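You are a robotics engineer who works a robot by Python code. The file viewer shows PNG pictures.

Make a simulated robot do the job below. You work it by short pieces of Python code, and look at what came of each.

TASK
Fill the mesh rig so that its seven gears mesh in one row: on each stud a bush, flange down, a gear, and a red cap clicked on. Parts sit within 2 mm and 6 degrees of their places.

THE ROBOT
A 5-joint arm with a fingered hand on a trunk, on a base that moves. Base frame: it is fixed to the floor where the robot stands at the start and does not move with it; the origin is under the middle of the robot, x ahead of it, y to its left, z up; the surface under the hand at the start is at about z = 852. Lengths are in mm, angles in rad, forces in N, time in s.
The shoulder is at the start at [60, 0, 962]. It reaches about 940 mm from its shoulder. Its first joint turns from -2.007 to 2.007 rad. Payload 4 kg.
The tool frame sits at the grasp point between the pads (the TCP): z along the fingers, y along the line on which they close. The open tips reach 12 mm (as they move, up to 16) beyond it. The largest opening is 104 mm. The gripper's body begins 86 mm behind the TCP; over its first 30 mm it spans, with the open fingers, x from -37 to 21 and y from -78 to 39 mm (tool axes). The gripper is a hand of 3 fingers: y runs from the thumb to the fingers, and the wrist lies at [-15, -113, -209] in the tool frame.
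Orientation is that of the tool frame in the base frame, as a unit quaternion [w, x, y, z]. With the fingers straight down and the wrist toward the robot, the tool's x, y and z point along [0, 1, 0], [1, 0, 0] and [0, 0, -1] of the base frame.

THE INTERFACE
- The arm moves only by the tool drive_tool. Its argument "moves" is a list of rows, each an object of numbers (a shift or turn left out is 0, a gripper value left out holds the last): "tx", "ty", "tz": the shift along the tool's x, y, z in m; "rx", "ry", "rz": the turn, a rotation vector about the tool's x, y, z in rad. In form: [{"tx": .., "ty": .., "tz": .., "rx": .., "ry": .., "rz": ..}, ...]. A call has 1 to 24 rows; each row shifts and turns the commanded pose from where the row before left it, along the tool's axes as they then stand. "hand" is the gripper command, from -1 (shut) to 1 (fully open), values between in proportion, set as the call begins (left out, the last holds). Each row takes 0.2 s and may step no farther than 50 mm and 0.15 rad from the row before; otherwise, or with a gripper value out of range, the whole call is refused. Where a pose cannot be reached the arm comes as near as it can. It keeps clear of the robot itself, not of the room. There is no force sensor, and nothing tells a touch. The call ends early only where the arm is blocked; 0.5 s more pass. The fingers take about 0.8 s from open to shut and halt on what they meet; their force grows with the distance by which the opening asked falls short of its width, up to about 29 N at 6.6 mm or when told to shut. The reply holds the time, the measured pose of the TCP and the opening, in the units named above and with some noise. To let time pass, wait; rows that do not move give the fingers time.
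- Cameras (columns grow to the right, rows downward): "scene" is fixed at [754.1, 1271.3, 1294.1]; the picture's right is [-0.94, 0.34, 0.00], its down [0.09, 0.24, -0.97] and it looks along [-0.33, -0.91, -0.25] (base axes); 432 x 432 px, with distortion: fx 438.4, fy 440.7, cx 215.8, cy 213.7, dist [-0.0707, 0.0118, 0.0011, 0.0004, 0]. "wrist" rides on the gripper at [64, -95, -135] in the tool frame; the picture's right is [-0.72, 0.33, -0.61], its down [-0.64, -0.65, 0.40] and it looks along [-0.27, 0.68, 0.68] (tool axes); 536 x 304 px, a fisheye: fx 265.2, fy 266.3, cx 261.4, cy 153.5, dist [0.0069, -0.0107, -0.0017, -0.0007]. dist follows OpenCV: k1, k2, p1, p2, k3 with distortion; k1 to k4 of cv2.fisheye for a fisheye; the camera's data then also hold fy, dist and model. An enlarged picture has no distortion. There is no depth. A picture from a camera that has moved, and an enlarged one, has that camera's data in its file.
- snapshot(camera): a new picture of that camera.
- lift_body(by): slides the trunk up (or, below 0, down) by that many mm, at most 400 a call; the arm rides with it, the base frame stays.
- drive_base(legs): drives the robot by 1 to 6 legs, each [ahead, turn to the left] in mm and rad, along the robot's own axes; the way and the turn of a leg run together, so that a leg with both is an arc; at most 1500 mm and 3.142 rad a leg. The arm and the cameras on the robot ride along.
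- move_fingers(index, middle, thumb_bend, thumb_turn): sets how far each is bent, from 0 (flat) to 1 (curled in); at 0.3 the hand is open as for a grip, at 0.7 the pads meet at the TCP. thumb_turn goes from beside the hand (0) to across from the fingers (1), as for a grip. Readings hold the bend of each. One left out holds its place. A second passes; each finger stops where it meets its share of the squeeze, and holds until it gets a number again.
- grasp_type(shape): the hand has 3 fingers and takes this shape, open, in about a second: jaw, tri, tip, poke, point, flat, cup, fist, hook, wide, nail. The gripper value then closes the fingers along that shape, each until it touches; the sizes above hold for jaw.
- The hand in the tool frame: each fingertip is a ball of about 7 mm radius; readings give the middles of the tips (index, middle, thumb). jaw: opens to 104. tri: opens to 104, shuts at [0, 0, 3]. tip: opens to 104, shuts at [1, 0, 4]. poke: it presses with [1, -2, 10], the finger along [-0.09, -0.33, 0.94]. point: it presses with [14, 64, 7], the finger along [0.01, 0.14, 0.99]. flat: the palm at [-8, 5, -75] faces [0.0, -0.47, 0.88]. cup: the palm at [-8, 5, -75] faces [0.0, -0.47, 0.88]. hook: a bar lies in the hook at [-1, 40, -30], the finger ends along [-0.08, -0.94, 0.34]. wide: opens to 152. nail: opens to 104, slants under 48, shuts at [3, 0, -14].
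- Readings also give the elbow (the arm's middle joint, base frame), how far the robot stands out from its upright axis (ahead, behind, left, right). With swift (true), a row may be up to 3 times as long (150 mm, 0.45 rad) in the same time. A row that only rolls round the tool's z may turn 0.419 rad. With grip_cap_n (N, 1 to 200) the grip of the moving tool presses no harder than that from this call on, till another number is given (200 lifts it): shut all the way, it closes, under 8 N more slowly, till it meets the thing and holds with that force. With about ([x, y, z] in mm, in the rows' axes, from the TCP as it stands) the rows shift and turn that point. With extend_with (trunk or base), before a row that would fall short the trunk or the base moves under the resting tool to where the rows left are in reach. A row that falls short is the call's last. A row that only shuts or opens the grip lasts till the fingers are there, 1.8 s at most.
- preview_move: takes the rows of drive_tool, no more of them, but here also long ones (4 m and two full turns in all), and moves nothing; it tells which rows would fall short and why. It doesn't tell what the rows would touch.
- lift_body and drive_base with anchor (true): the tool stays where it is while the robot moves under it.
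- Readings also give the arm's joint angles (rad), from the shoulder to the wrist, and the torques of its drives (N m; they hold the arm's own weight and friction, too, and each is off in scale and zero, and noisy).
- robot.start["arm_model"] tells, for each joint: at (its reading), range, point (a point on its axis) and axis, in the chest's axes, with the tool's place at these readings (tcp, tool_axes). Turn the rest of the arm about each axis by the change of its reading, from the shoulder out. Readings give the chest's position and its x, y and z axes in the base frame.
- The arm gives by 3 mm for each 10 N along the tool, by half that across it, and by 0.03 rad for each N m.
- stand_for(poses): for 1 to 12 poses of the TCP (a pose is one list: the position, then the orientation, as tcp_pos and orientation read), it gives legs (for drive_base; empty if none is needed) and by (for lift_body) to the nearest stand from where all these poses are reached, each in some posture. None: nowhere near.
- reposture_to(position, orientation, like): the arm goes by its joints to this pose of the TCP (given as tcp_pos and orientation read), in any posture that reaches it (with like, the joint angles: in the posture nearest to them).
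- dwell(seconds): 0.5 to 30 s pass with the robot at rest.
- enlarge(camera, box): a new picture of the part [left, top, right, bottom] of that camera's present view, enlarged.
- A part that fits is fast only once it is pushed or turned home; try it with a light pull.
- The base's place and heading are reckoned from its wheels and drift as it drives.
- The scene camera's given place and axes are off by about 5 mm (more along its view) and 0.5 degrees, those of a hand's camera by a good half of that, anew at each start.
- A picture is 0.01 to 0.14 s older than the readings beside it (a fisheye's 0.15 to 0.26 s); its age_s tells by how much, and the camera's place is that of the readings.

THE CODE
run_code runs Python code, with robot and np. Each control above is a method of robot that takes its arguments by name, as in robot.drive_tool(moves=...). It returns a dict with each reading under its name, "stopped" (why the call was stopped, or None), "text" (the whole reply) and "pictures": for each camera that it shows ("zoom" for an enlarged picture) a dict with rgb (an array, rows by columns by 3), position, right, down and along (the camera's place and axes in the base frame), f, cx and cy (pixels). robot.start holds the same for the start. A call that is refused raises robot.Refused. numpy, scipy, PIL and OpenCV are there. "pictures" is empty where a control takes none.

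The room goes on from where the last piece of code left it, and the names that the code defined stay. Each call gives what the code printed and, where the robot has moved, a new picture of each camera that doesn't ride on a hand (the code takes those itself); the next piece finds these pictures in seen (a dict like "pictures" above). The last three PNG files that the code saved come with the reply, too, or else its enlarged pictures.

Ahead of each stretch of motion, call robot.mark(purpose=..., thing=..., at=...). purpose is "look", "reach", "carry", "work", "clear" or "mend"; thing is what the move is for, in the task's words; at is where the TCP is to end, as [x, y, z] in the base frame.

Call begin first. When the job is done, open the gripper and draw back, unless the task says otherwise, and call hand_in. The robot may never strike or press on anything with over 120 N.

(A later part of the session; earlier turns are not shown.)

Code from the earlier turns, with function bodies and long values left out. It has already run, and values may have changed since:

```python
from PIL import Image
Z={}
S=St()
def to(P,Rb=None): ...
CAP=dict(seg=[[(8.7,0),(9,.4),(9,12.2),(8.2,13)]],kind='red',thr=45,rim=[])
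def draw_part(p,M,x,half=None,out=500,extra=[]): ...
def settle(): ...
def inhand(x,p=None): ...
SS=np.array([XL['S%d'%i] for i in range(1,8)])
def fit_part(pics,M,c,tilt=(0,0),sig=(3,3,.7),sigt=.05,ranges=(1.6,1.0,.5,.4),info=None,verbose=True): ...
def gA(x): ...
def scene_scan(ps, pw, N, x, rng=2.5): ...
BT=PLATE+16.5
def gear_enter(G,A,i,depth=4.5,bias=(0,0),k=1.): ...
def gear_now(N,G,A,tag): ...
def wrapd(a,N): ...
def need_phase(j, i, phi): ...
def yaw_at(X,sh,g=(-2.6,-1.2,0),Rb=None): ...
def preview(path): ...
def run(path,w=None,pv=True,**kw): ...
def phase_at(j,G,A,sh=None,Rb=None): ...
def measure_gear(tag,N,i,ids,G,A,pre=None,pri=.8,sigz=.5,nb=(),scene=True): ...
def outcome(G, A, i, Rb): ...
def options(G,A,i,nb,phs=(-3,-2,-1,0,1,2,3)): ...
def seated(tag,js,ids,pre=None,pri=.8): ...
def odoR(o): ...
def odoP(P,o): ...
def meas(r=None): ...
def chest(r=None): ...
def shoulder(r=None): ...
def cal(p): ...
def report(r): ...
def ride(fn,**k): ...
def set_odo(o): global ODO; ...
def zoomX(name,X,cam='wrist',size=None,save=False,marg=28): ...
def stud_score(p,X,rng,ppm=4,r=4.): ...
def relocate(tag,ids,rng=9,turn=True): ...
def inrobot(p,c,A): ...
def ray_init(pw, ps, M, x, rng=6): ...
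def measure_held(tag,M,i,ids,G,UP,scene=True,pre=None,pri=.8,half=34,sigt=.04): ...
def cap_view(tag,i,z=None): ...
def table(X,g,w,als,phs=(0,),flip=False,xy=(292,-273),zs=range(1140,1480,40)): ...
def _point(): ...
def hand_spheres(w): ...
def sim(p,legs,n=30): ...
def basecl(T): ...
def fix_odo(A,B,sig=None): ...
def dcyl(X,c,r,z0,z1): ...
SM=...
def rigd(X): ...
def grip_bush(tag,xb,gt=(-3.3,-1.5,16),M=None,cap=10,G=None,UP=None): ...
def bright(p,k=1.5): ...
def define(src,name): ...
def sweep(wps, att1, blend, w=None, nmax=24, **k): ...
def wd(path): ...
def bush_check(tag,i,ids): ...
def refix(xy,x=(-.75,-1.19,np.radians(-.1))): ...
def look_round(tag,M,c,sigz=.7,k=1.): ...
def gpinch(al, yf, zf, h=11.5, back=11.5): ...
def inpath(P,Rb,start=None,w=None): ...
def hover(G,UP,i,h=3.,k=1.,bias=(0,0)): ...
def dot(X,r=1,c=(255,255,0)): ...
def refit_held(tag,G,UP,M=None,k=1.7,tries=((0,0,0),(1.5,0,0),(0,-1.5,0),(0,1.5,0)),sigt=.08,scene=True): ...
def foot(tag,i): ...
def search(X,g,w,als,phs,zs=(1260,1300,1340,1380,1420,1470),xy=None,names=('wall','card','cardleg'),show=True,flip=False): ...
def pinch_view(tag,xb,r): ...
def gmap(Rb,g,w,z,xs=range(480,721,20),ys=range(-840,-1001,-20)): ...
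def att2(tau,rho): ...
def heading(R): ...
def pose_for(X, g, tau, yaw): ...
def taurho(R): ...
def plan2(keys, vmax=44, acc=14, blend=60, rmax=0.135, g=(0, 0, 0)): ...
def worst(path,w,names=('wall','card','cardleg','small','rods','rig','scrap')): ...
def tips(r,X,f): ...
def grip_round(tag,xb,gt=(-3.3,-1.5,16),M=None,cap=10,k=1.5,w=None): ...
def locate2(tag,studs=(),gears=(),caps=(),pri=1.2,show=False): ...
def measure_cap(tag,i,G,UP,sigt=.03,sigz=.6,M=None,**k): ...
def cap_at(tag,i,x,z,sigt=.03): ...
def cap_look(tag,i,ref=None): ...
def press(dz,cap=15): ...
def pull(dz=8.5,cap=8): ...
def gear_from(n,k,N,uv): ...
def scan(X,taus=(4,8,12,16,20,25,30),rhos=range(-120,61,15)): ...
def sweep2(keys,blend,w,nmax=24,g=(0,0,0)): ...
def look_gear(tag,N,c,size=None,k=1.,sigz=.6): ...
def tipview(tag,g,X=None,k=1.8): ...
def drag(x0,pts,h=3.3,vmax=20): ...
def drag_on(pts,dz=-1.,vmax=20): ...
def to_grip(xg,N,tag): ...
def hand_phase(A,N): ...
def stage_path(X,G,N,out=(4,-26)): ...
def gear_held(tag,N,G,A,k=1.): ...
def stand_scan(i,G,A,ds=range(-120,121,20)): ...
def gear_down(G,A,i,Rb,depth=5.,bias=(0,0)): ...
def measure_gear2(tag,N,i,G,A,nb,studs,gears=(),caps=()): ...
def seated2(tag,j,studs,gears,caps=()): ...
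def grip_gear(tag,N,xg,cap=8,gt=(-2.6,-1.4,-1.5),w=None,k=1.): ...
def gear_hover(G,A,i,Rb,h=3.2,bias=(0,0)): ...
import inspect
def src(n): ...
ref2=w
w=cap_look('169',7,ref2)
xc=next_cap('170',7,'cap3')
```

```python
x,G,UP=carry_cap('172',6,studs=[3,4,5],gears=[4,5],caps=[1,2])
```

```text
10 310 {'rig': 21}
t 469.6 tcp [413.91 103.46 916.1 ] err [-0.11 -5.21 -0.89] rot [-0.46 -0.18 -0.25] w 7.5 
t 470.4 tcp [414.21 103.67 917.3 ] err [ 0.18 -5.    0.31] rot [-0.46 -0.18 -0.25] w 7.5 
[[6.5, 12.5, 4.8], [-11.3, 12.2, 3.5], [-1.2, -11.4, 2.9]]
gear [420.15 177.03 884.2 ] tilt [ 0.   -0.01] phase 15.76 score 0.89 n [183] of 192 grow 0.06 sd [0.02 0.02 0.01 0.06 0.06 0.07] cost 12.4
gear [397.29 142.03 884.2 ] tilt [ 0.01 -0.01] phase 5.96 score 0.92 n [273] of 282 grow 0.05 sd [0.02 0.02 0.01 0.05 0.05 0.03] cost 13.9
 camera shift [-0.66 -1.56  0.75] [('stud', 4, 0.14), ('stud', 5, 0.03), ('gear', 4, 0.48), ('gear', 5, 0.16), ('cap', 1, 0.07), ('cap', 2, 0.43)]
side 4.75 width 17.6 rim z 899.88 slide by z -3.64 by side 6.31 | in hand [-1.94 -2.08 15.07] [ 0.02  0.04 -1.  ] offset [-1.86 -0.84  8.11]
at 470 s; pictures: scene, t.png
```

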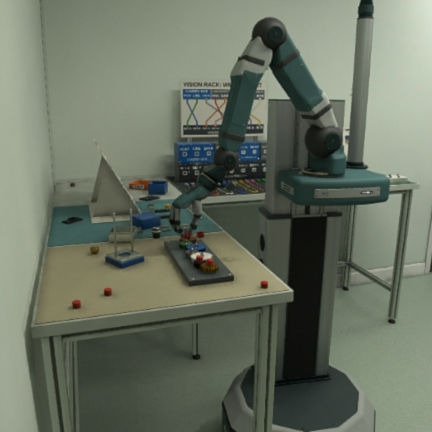

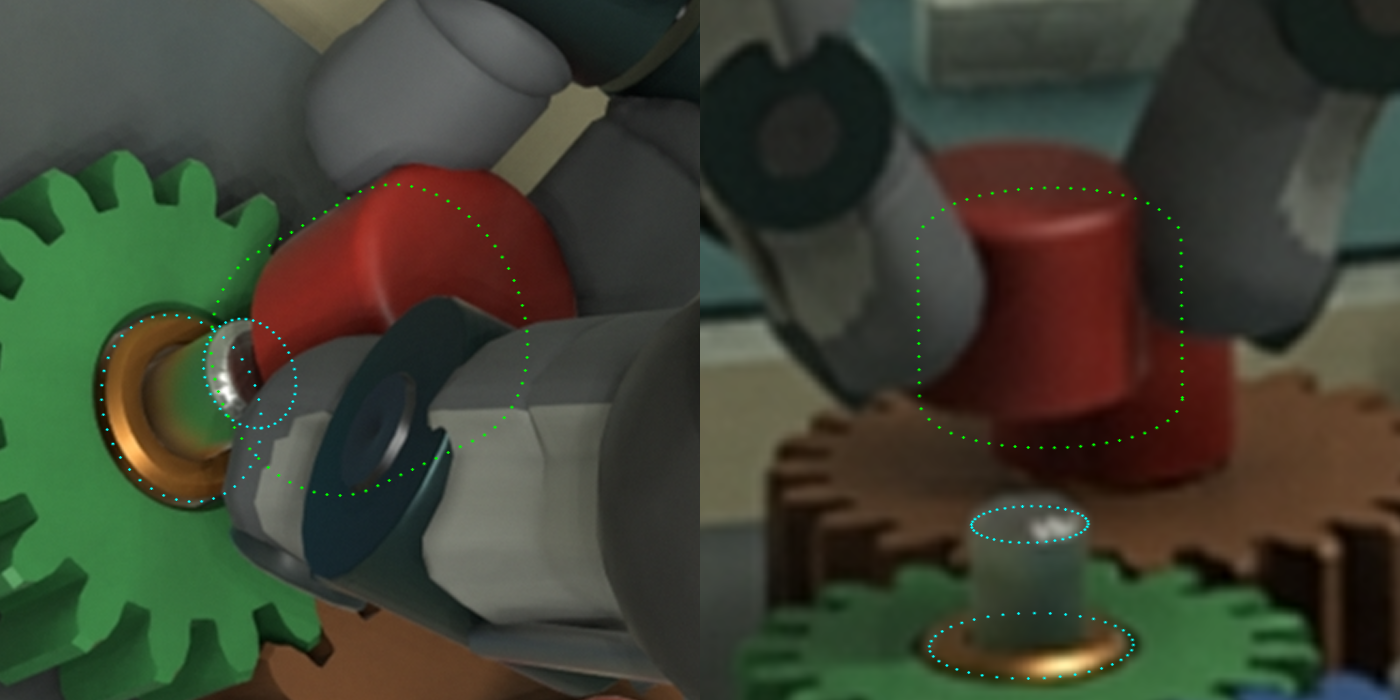

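```python
define('''
def cap_man(tag,i,o,zb,G=np.array([-3.4,0,13.])):
    pw,ps=Z['w'+tag+'b'],Z['s'+tag];c,t=predict(G,RC.T@np.array([0,0,1.]))
    x=fit_part([pw],CAP,c,t,sig=(2,2,.3),sigt=.015,ranges=(2.2,1.2,.6,.4),verbose=False)
    r=cap_edges(ps,i,zb)[0];v=x[:3]-cal(pw)['position'];v/=v[2]
    s1=zb-x[2];s2=(o-(x[:3]-SS[i-1])@r)/(v@r);s=.4*s1+.6*s2;x2=x.copy();x2[:3]+=v*s;x2[2]=.75*zb+.25*x2[2]
    g,u=inhand(x2,pw);print('slide by z',round(s1,2),'by side',round(s2,2),'| in hand',g,u,'offset',x2[:3]-SS[i-1])
    Image.fromarray(np.hstack([draw_part(p,CAP,x2,half=24,out=700,extra=[(SS[i-1],4),(np.r_[SS[i-1,:2],BT-.8],7)]) for p in(pw,ps)])).save('t.png');return x2,g,u
''','cap_man')
x,G,UP=cap_man('172',6,-.85,903.5)
```

```text
slide by z -0.03 by side -0.67 | in hand [-3.24 -0.02 13.13] [ 0.02  0.04 -1.  ] offset [ 0.01 -2.28 10.13]
at 470 s; pictures: t.png
```

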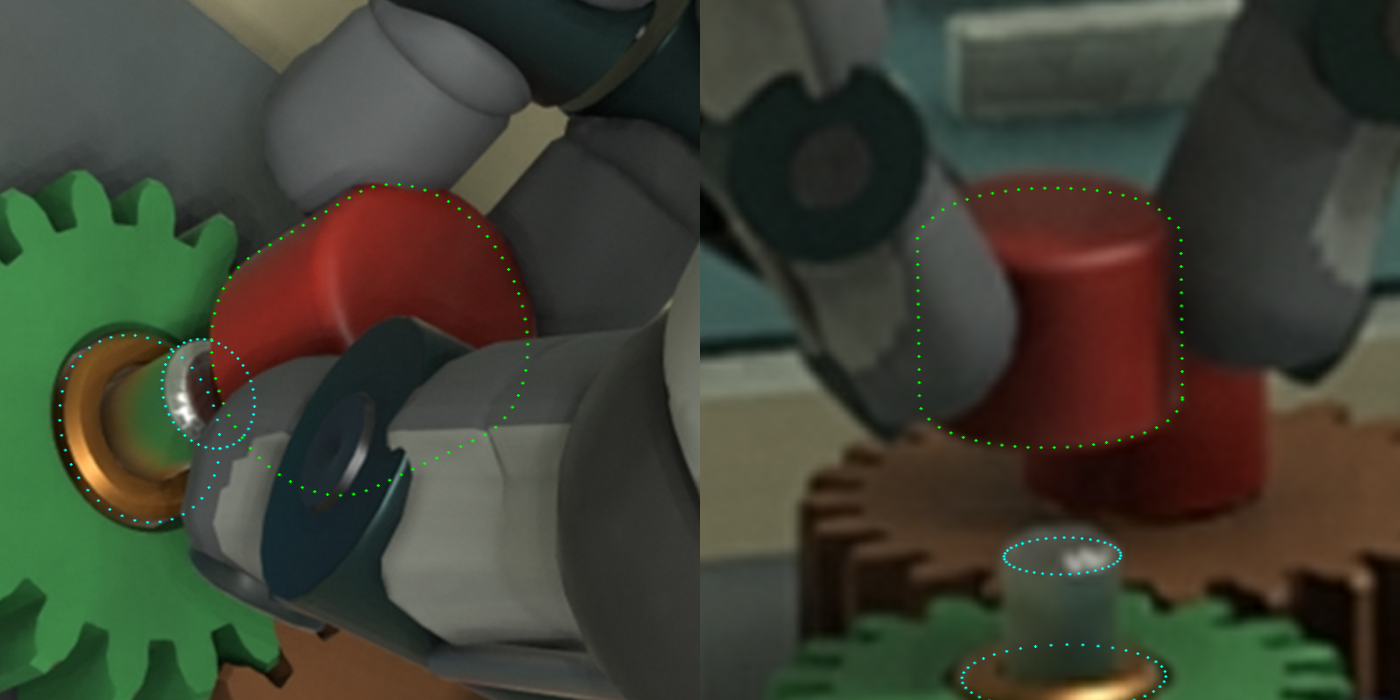

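```python
CAP0=CAP
CAP2={'seg':[[(8.6,0),(9,.5),(9,13.2),(8.2,14)]],'kind':'red','thr':45,'rim':[]}
for k,z in(('w162b',854.4),('w170b',853.4)):
    p=Z[k];c=np.r_[xc[:2],852.6] if k=='w170b' else np.array([551.2,-201.4,852.6])
    for M in(CAP0,CAP2): fit_part([p],M,c,sig=(4,4,3),sigt=.002,ranges=(3.5,2,1.2,.6,.4))
pw=Z['w172b']
for M in (CAP0,CAP2):
    xx=fit_part([pw],M,x[:3],x[3:5],sig=(2,2,3),sigt=.02,ranges=(1.5,1.2,.6,.4));print(inhand(xx,pw),xx[:3]-SS[5])
Image.fromarray(np.hstack([draw_part(p,CAP2,xx,half=24,out=700,extra=[(SS[5],4),(np.r_[SS[5,:2],BT-.8],7)]) for p in(pw,Z['s172'])])).save('t.png')
```

```text
fit [ 550.91 -200.78  855.42] tilt [-0.01 -0.01] n [144] sd [0.13 0.25 0.37 0.11 0.11] cam [ 0. -0. -0.] cost 9.7
fit [ 552.06 -203.03  851.46] tilt [-0.  0.] n [149] sd [0.12 0.22 0.33 0.11 0.11] cam [-0.  0.  0.] cost 4.6
fit [548.97 314.99 853.8 ] tilt [ 0.01 -0.02] n [166] sd [0.3  0.08 0.41 0.11 0.11] cam [ 0. -0. -0.] cost 11.7
fit [551.35 314.43 850.01] tilt [ 0.02 -0.01] n [166] sd [0.25 0.06 0.34 0.11 0.11] cam [-0.  0.  0.] cost 5.1
fit [411.37  99.91 908.12] tilt [-2.03 -0.16] n [101] sd [0.57 0.35 0.66 0.84 1.03] cam [ 0. -0. -0.] cost 11.2
(array([-1.29, -3.13,  8.27]), array([ 0.03,  0.03, -1.  ])) [-3.1  -0.03 14.85]
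fit [413.6   98.23 904.42] tilt [-2.36  0.42] n [102] sd [0.5  0.31 0.58 0.77 1.01] cam [ 0. -0. -0.] cost 6.0
(array([-2.76, -0.91, 12.08]), array([ 0.03,  0.04, -1.  ])) [-0.87 -1.71 11.15]
at 470 s; pictures: t.png
```

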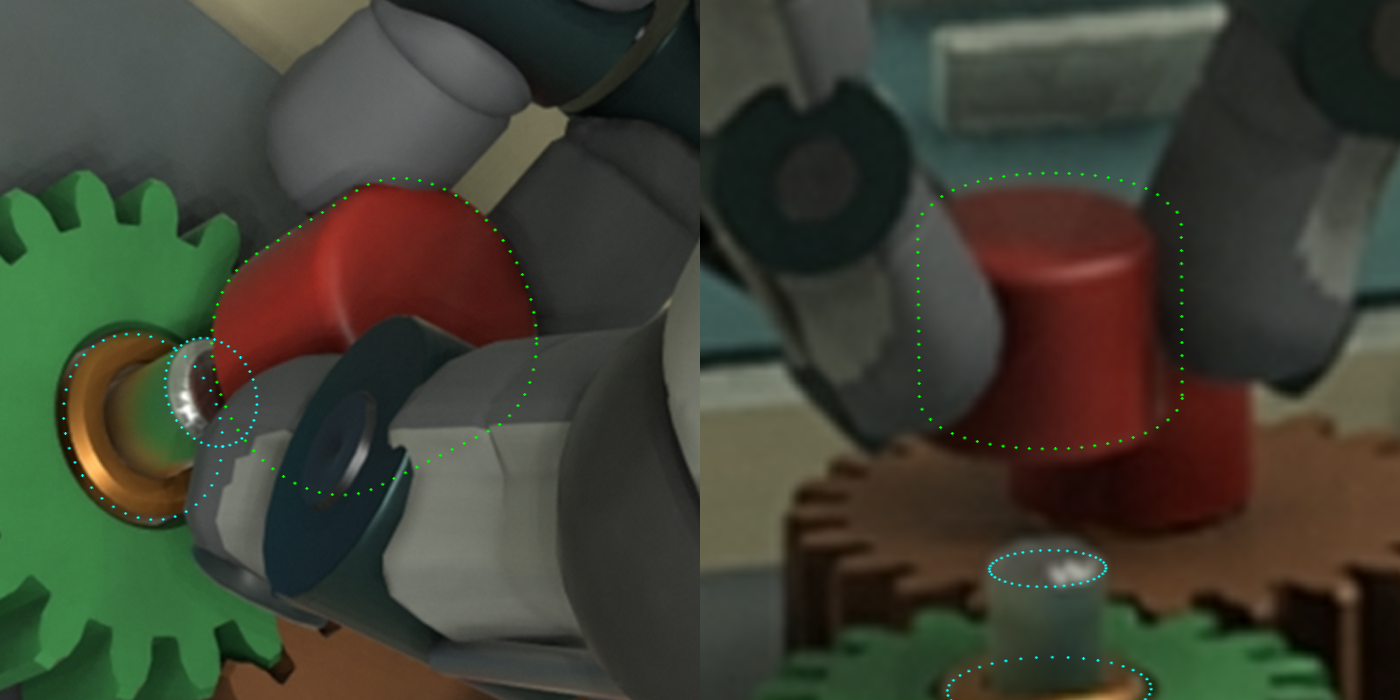

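```python
define('''
def cap_fix(tag,i,G,UP,**k):
    A,d=locate2(tag,**k);pw,ps=pics_hold(tag,SS[i-1]+[0,0,10],True);c,t=predict(G,UP)
    x=fit_part([pw],CAP2,c,t,sig=(2,2,.3),sigt=.015,ranges=(2.2,1.2,.6,.4),verbose=False)
    q=cal(ps);F=feat(ps,'red');v=x[:3]-q['position'];v[2]=0;v/=np.linalg.norm(v);zz=np.arange(-4,4.01,.05)
    pr=samp(F,proj(q,x[:3]+8.4*v+[0,0,13.9]+zz[:,None]*[0,0,1.])[None])[0,:,0];dz=zz[gaussian_filter1d(pr,6,order=1).argmin()]
    v=x[:3]-cal(pw)['position'];v/=v[2];x2=x.copy();x2[:3]+=v*dz*.8
    g,u=inhand(x2,pw);print('scene says higher by',round(dz,2),'| in hand',g,u,'offset',x2[:3]-SS[i-1])
    Image.fromarray(np.hstack([draw_part(p,CAP2,x2,half=24,out=700,extra=[(SS[i-1],4),(np.r_[SS[i-1,:2],BT-.8],7)]) for p in(pw,ps)])).save('t.png');return x2,g,u
def cap_look(tag,i):
    s=zoomX('s'+tag,SS[i-1],'scene');shot('w'+tag,save=False);w=shot('w'+tag+'b',[196,166,286,256],save=False);c=np.array([*SS[i-1,:2],BT])
    print(S.r['fingertips'],S.r['joint torques'])
    Image.fromarray(np.hstack([cv2.resize(w['rgb'],(700,700),interpolation=cv2.INTER_CUBIC),draw_part(s,CAP2,np.r_[c,0,0],half=24,out=700)])).save('t.png');return w
''','cap_fix2')
G=np.array([-3.3,-.1,13.1])
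hover(G,UP,6,h=2.5,k=0)
x,G,UP=cap_fix('173',6,G,UP,studs=[3,4,5],gears=[4,5],caps=[1,2])
```

```text
t 471.4 tcp [414.35 105.57 910.  ] err [ 0.27 -5.43 -0.53] rot [-0.14 -0.19 -0.41] w 7.5 
t 471.9 tcp [414.15 105.56 910.1 ] err [ 0.07 -5.44 -0.43] rot [-0.14 -0.19 -0.41] w 6.2 
gear [419.98 176.43 884.2 ] tilt [-0.   -0.02] phase 15.93 score 0.91 n [182] of 192 grow 0.08 sd [0.02 0.02 0.01 0.06 0.06 0.07] cost 14.0
gear [397.13 141.18 884.2 ] tilt [-0.01 -0.04] phase 6.1 score 0.92 n [273] of 282 grow 0.1 sd [0.02 0.02 0.01 0.05 0.05 0.03] cost 18.8
 camera shift [-0.03 -0.95  0.12] [('stud', 4, 0.15), ('stud', 5, 0.14), ('gear', 4, 0.52), ('gear', 5, 0.24), ('cap', 1, 0.28), ('cap', 2, 0.59)]
scene says higher by 0.95 | in hand [-2.7  -0.61 12.25] [ 0.02  0.04 -1.  ] offset [-0.15  1.62  4.3 ]
at 472 s; pictures: scene, t.png
```

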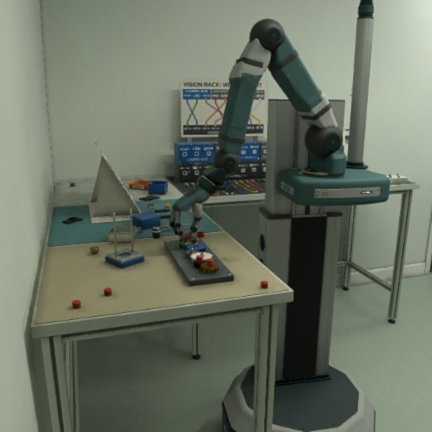

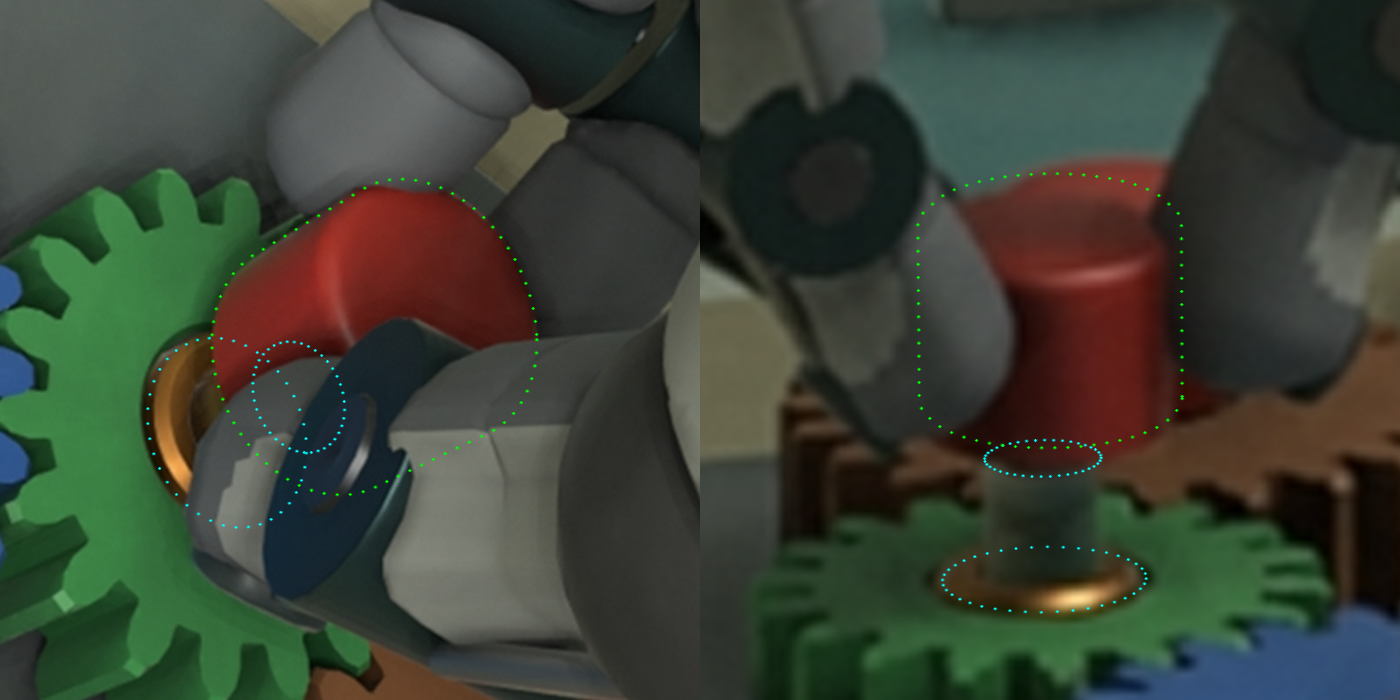

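```python
P0=S.P.copy();run([to(P0+[-.2,-.8,-d])[0] for k,d in enumerate((.6,2.2,4.2,5.6))],pv=False);settle()
w=cap_look('174',6)
```

```text
t 472.9 tcp [413.3  103.84 904.7 ] err [-0.58 -6.36 -0.23] rot [-0.21 -0.1  -0.46] w 5.7 
t 473.4 tcp [413.3  103.94 904.7 ] err [-0.58 -6.26 -0.23] rot [-0.21 -0.1  -0.46] w 5.7 
[[6.5, 12.5, 4.8], [-11.3, 11.5, 2.0], [-0.4, -13.6, 3.7]] [0.17, -13.76, -0.23, -1.6, 0.12, -0.62, 0.15]
at 473 s; pictures: scene, t.png
```

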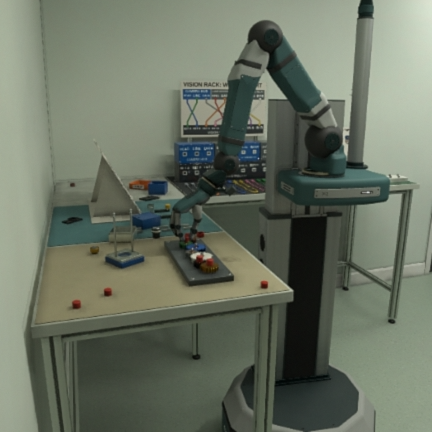

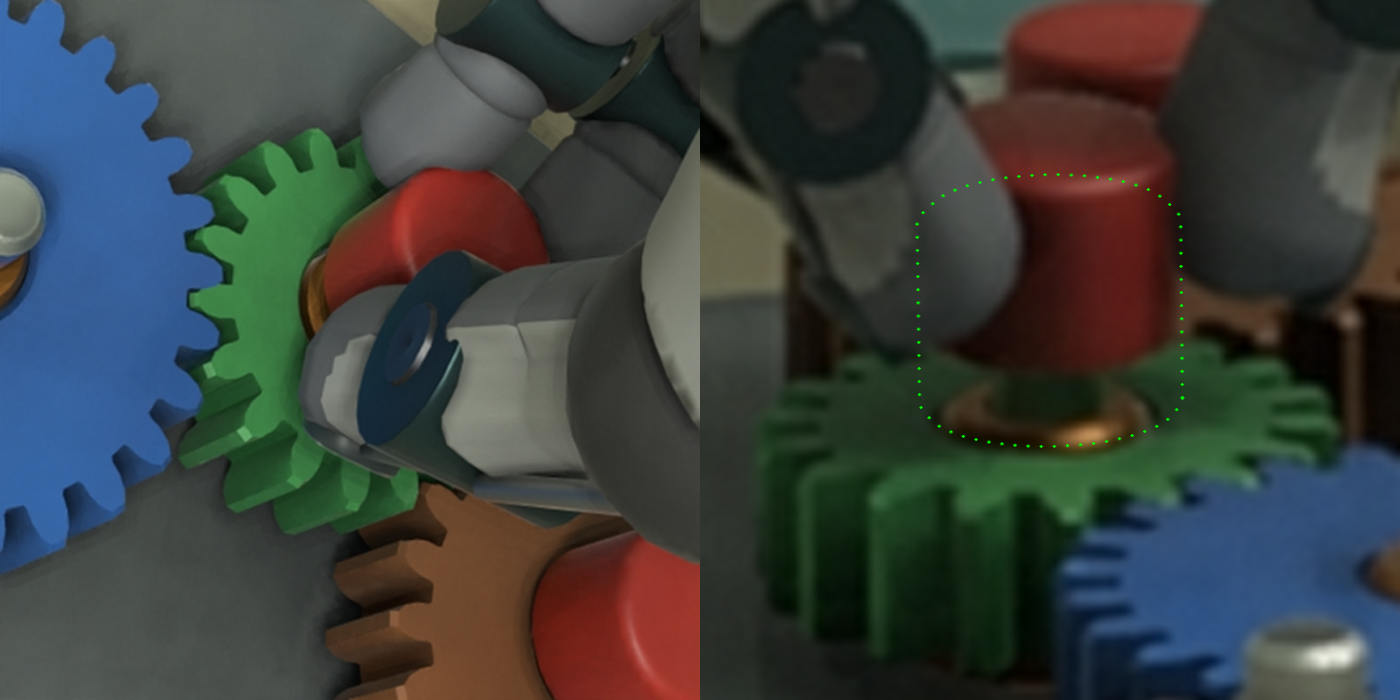

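```python
robot.mark(purpose='work',thing='red cap',at=[float(v) for v in S.P-[0,0,5.3]])
press(12.0);settle()
w=cap_look('175',6)
```

```text
t 474.6 tcp [413.69 104.05 896.7 ] err [-0.18 -6.15  3.77] rot [-0.3  -0.35 -0.39] w 5.7 
[0.02, -9.06, 0.12, 0.09, 0.17, 0.24, 0.12] [[6.1, 11.9, 4.3], [-10.5, 10.8, 3.5], [0.0, -12.1, 4.5]]
t 475.2 tcp [413.69 104.15 896.6 ] err [-0.19 -6.05  3.67] rot [-0.3  -0.35 -0.39] w 5.7 
[[6.1, 11.9, 4.3], [-10.5, 10.8, 3.5], [0.0, -12.1, 4.5]] [0.49, -9.32, 0.15, -0.27, 0.12, 0.24, 0.08]
at 475 s; pictures: scene, t.png
```

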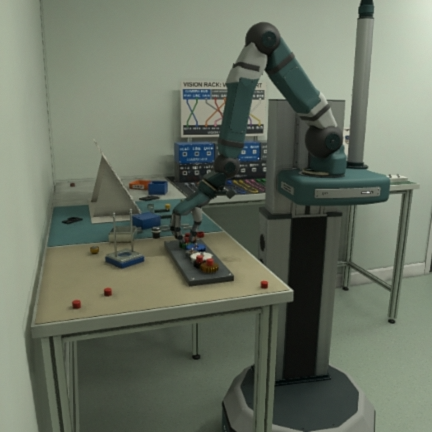

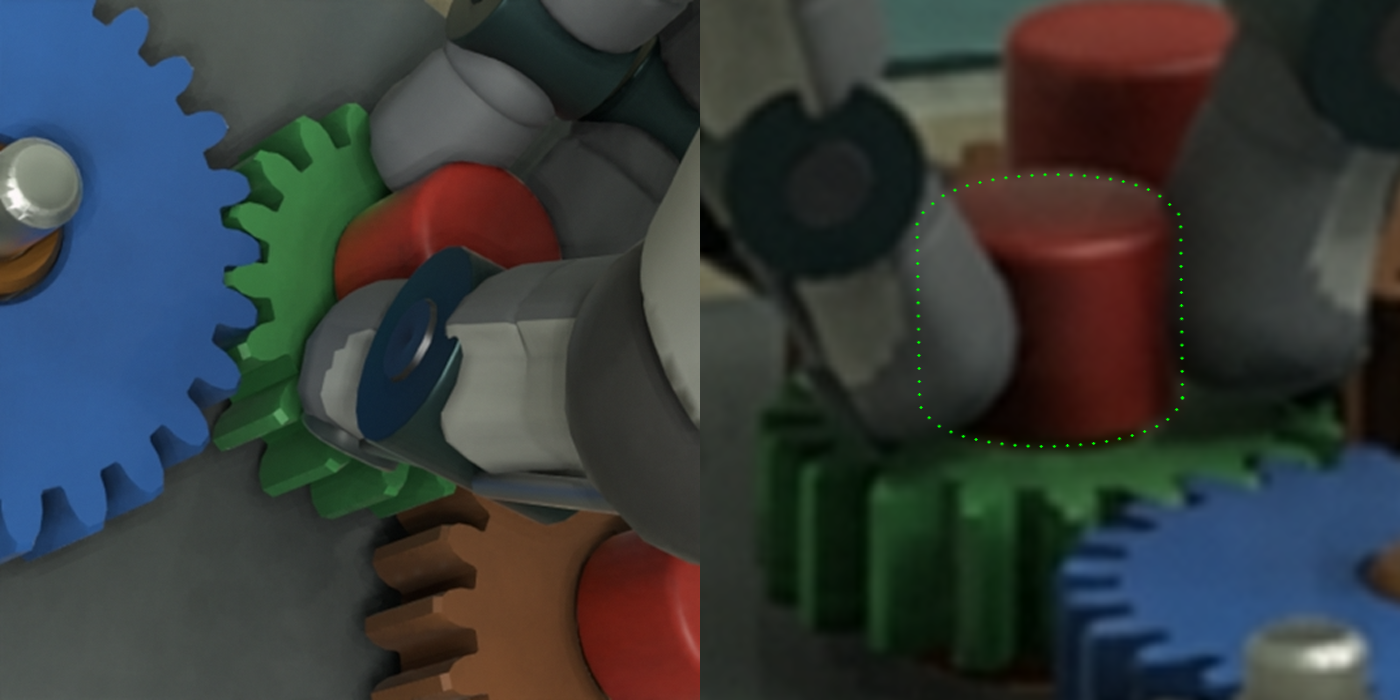

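```python
pull(9);settle()
w=cap_look('176',6)
```

```text
t 476.2 tcp [413.6  103.95 899.6 ] err [-0.28 -6.25 -2.33] rot [-0.3  -0.19 -0.26] w 5.7 
[1.07, -16.07, 0.27, -2.3, 0.18, -1.24, 0.08]
t 476.7 tcp [413.7  103.95 899.7 ] err [-0.18 -6.25 -2.23] rot [-0.3  -0.19 -0.26] w 5.5 
[[6.3, 11.6, 4.7], [-10.9, 11.7, 4.0], [-0.5, -12.8, 3.6]] [0.42, -15.75, 0.04, -3.12, 0.16, -1.22, 0.14]
at 477 s; pictures: scene, t.png
```

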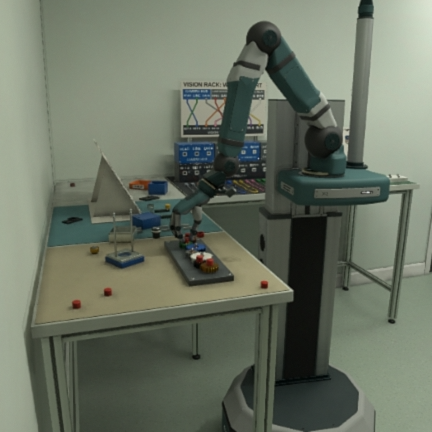

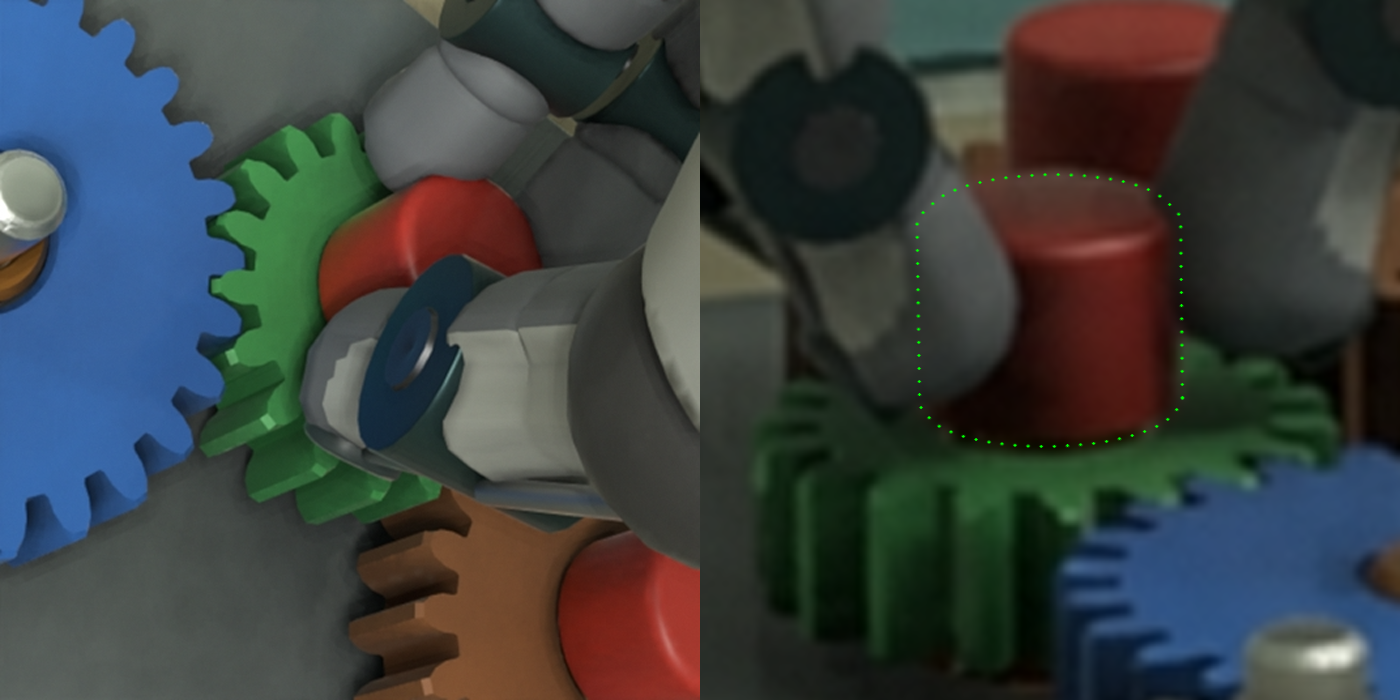

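```python
xc=next_cap('177',6,'cap4')
```

```text
t 477.9 tcp [412.8  103.72 902.1 ] err [-1.07 -6.48  0.17] rot [-0.3  -0.18 -0.34] w 33.2 
11 310 {'rods': 60, 'rig': 45, 'small': 44}
t 480.5 tcp [664.55 309.39 890.1 ] err [ 2.88 -4.93 -2.25] rot [-0.2  -0.15 -0.19] w 32.8 
t 481.0 tcp [664.35 309.29 890.3 ] err [ 2.68 -5.04 -2.05] rot [-0.17 -0.31 -0.35] w 32.8 
fit [665.59 307.26 853.66] tilt [ 0.01 -0.02] n [164] sd [0.26 0.08 0.37 0.11 0.11] cam [-0. -0. -0.] cost 13.7
rel [ 0.28 -4.45 35.31]
at 481 s; pictures: scene, t.png
```

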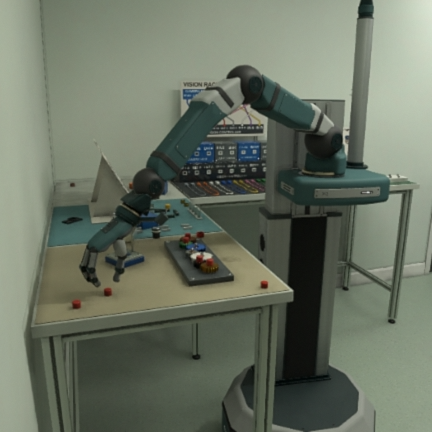

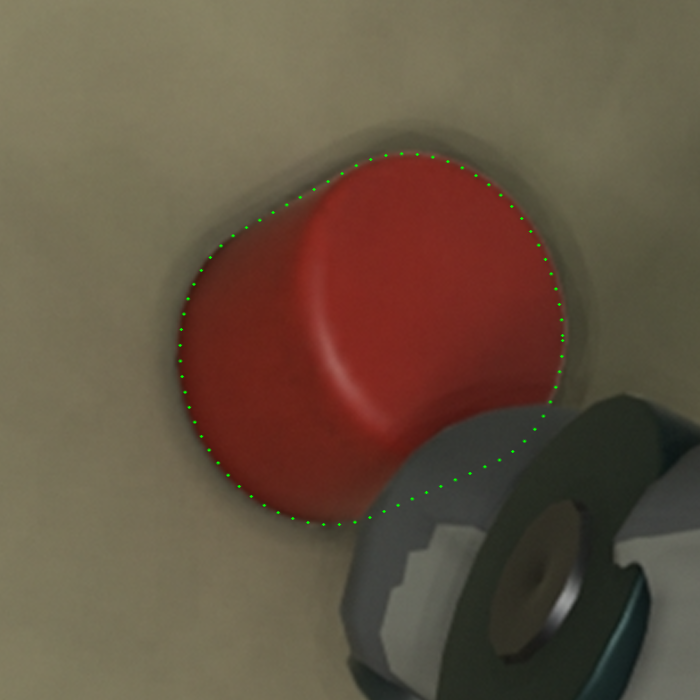

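```python
c5=np.array([738.,348,852.6]);p=zoomX('w177n',c5+[0,0,7]);x5=fit_part([p],CAP,c5,sig=(5,5,.3),sigt=.002,ranges=(5,3.5,2,1.2,.6,.4));Image.fromarray(draw_part(p,CAP,x5,out=500)).save('t2.png')
G,UP=grip_round('178',xc,gt=(-2.1,-1.6,11.2),M=CAP,k=1)
```

```text
fit [738.76 349.11 852.49] tilt [-0.   -0.01] n [125] sd [0.3  0.05 0.28 0.11 0.11] cam [-0. -0.  0.] cost 11.2
[ -2.37   1.73 -24.21]
t 482.4 tcp [659.08 308.43 866.6 ] err [-0.23 -7.63 -1.54] rot [-0.04 -0.12 -0.37] w 32.8 
t 483.9 tcp [659.07 308.53 866.2 ] err [-0.23 -7.53 -1.94] rot [-0.04 -0.12 -0.37] w 11.5 
[0.67, 0.68, 0.64, 1.0] [[6.0, 11.4, 3.6], [-12.0, 10.0, 4.3], [0.0, -15.2, 3.2]]
fit [657.64 305.94 853.97] tilt [-0.07 -2.68] n [117] sd [0.56 0.15 0.48 0.96 1.98] cam [ 0.  0. -0.] cost 8.4
in hand [-1.55 -4.67 10.35] [ 0.01 -0.01 -1.  ]
at 484 s; pictures: scene, t2.png, t.png
```

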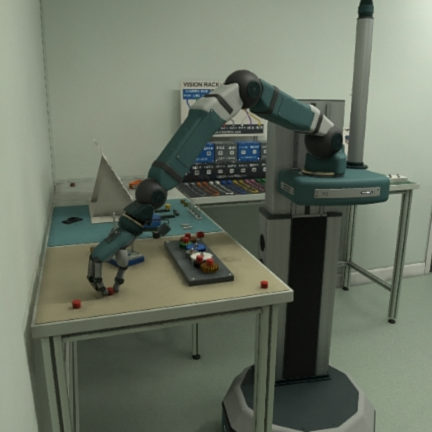

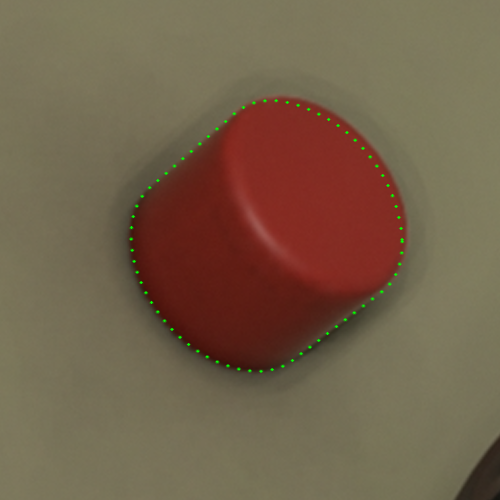

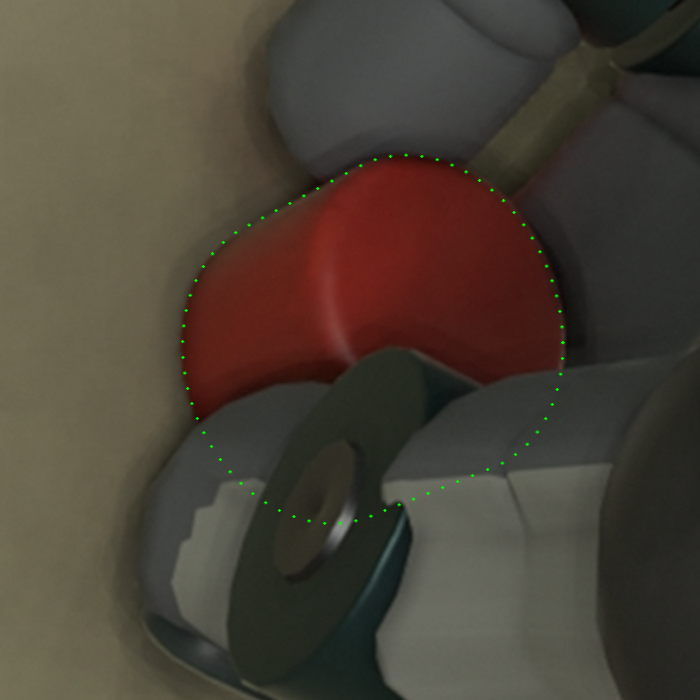

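```python
define(inspect.getsource(carry_cap).replace("via=(),**k):\n    G=np.array([-3.4,0,13.]);","via=(),G=(-3.3,0,13.),**k):\n    G=np.array(G,float);"),'carry_cap2')
SM['cap5']=((736.5,348.),9,866)
x,G,UP=carry_cap('179',5,G=(-3.4,-1.8,13.),studs=[3,4],gears=[3,4],caps=[1,2])
```

```text
11 294 {'rig': 18}
t 486.6 tcp [398.25 144.6  916.6 ] err [ 0.32 -4.29 -0.45] rot [-0.13 -0.27 -0.37] w 10.3 
t 487.4 tcp [398.46 144.2  916.3 ] err [ 0.53 -4.68 -0.75] rot [-0.22 -0.03 -0.45] w 10.3 
[[6.0, 11.4, 3.6], [-11.9, 8.6, 4.2], [0.0, -15.2, 3.2]]
gear [406.87 218.6  884.2 ] tilt [ 0.03 -0.04] phase 2.44 score 0.94 n [281] of 300 grow 0.12 sd [0.02 0.02 0.01 0.05 0.05 0.03] cost 19.9
gear [421.46 177.21 884.2 ] tilt [ 0.   -0.01] phase 15.73 score 0.89 n [182] of 192 grow 0.06 sd [0.02 0.02 0.01 0.06 0.05 0.07] cost 12.7
 camera shift [-1.87 -1.66  0.49] [('stud', 4, 0.1), ('gear', 3, 0.67), ('gear', 4, 0.45), ('cap', 1, 0.05), ('cap', 2, 0.42)]
scene says higher by 0.1 | in hand [-2.71 -1.93 12.77] [ 0.    0.03 -1.  ] offset [ 0.51 -0.4   9.5 ]
at 487 s; pictures: scene, t.png
```

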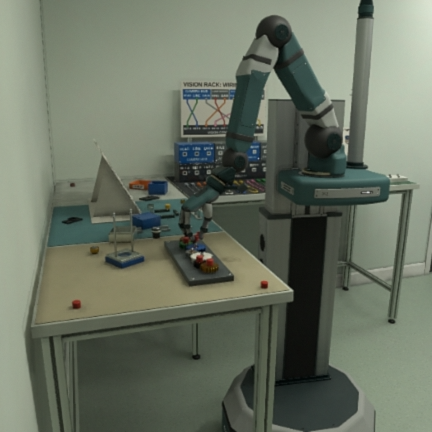

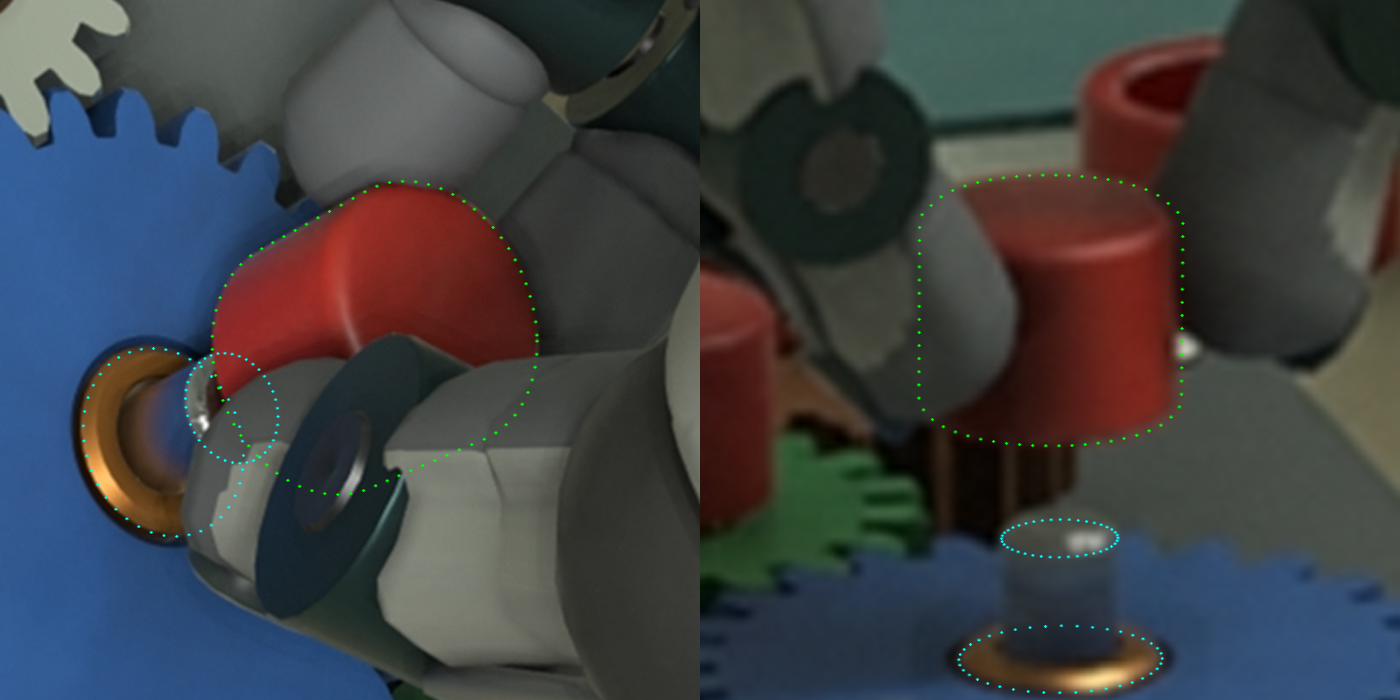

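```python
P0=S.P.copy();run([to(P0+[-.5*min(1,(k+1)/2),.35*min(1,(k+1)/2),-d])[0] for k,d in enumerate((2.2,5.2,7.3,9.2,11.,12.3))]);settle()
w=cap_look('180',5)
```

```text
t 489.0 tcp [397.09 143.16 903.8 ] err [-0.33 -6.07 -0.95] rot [-0.14 -0.11 -0.52] w 10.2 
t 489.5 tcp [397.09 143.16 903.8 ] err [-0.33 -6.07 -0.95] rot [-0.22 -0.19 -0.52] w 10.2 
[[6.0, 11.4, 3.6], [-11.9, 10.2, 4.1], [0.0, -15.2, 3.2]] [0.32, -13.73, -0.11, -1.3, 0.2, -0.62, 0.13]
at 490 s; pictures: scene, t.png
```

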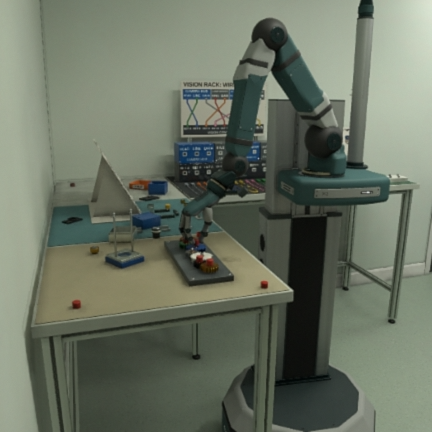

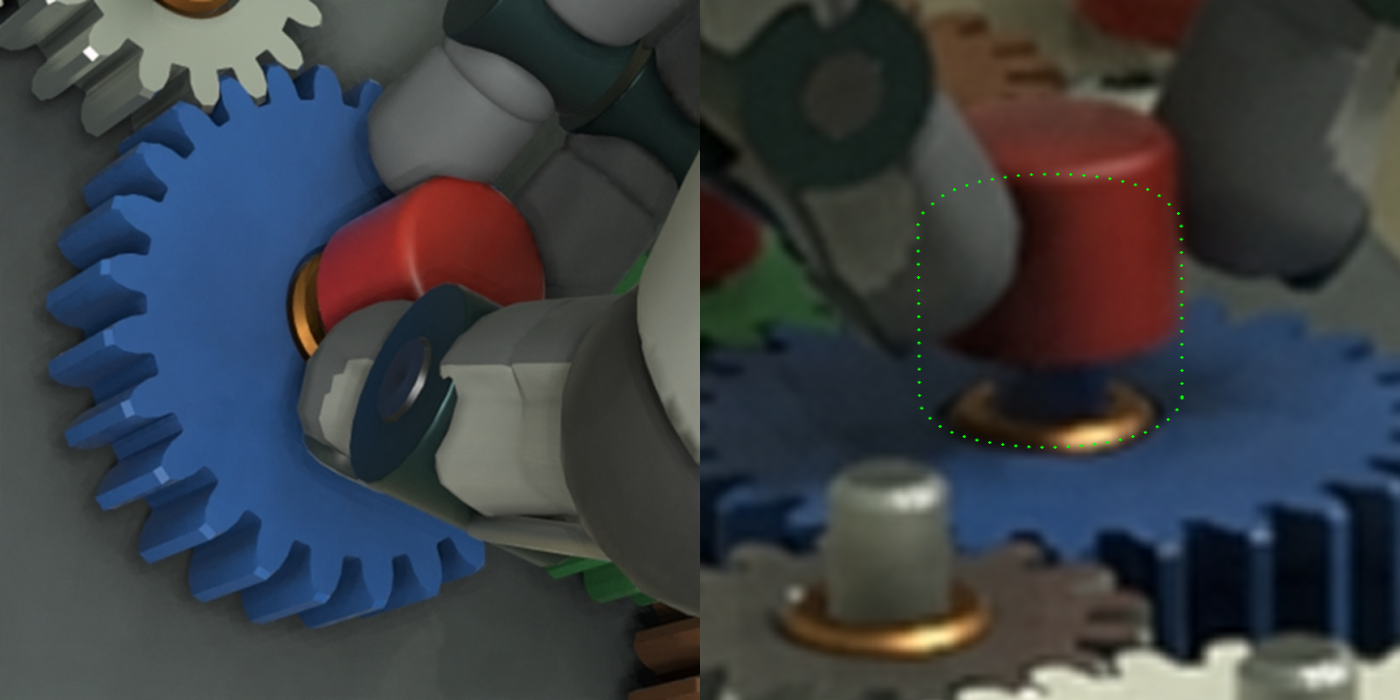

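```python
robot.mark(purpose='work',thing='red cap',at=[float(v) for v in S.P-[0,0,5.2]])
press(12.0);settle()
w=cap_look('181',5)
```

```text
t 490.8 tcp [397.87 143.89 894.8 ] err [ 0.44 -5.35  2.05] rot [-0.29 -0.28 -0.52] w 12.1 
[1.22, -9.46, 0.08, -0.37, 0.15, 0.08, -0.01] [[7.0, 10.2, 2.8], [-12.3, 9.3, 3.2], [-0.4, -14.1, 1.6]]
t 491.4 tcp [397.88 143.79 894.7 ] err [ 0.45 -5.45  1.95] rot [-0.29 -0.28 -0.52] w 12.0 
[[7.0, 10.2, 2.8], [-11.4, 8.4, 2.6], [-0.4, -14.1, 1.6]] [0.8, -9.79, -0.02, -0.28, 0.12, 0.12, -0.04]
at 491 s; pictures: scene, t.png
```

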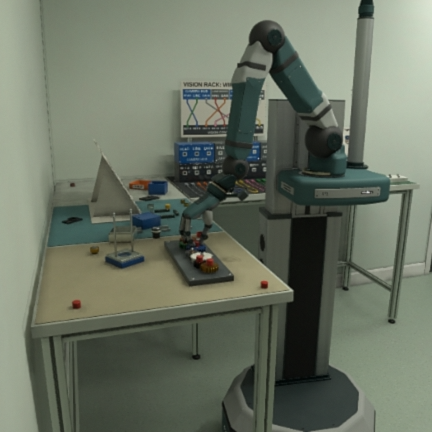

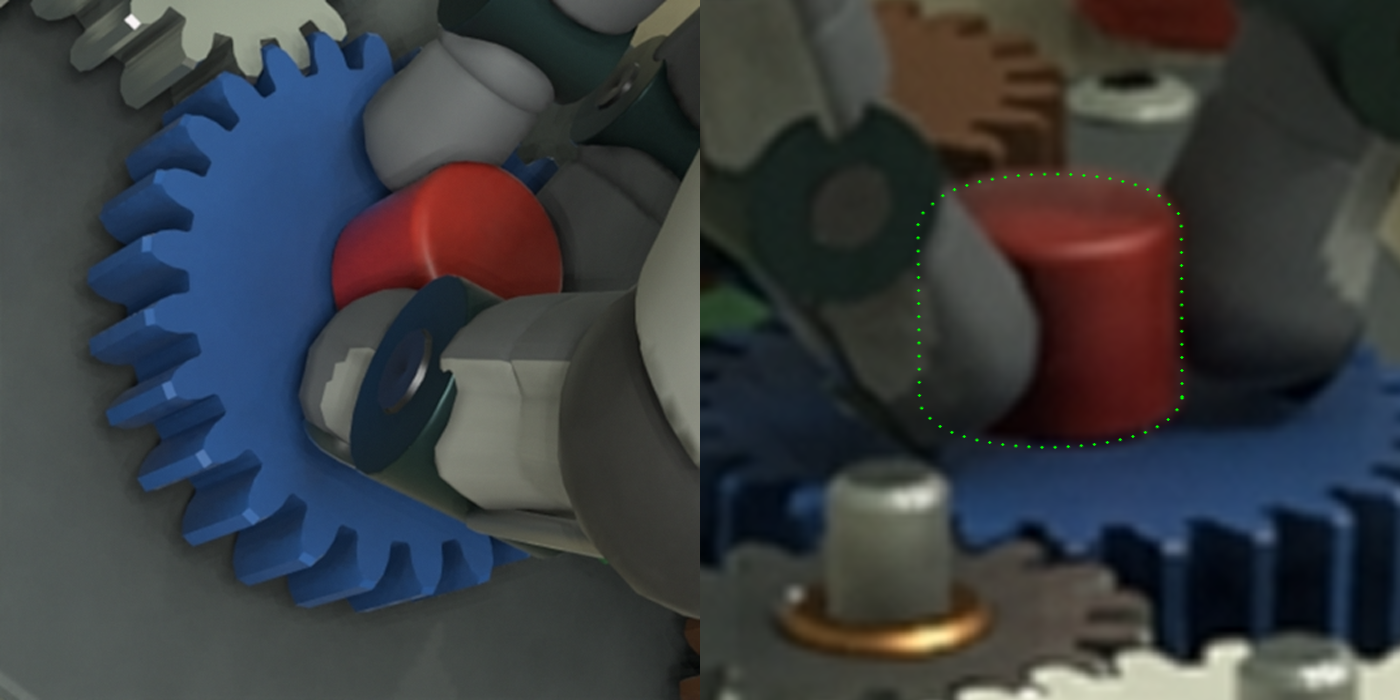

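```python
pull(9);settle()
w=cap_look('182',5)
```

```text
t 492.5 tcp [396.67 143.95 898.6 ] err [-0.76 -5.29 -3.15] rot [-0.13 -0.11 -0.78] w 10.8 
[0.51, -14.91, -0.23, -2.47, 0.21, -1.27, 0.18]
t 493.0 tcp [396.77 143.95 898.6 ] err [-0.66 -5.28 -3.15] rot [-0.3  -0.11 -0.46] w 10.9 
[[5.6, 11.5, 4.2], [-12.2, 9.9, 3.9], [0.4, -13.8, 3.0]] [0.88, -15.47, 0.21, -2.69, 0.18, -1.3, 0.19]
at 493 s; pictures: scene, t.png
```

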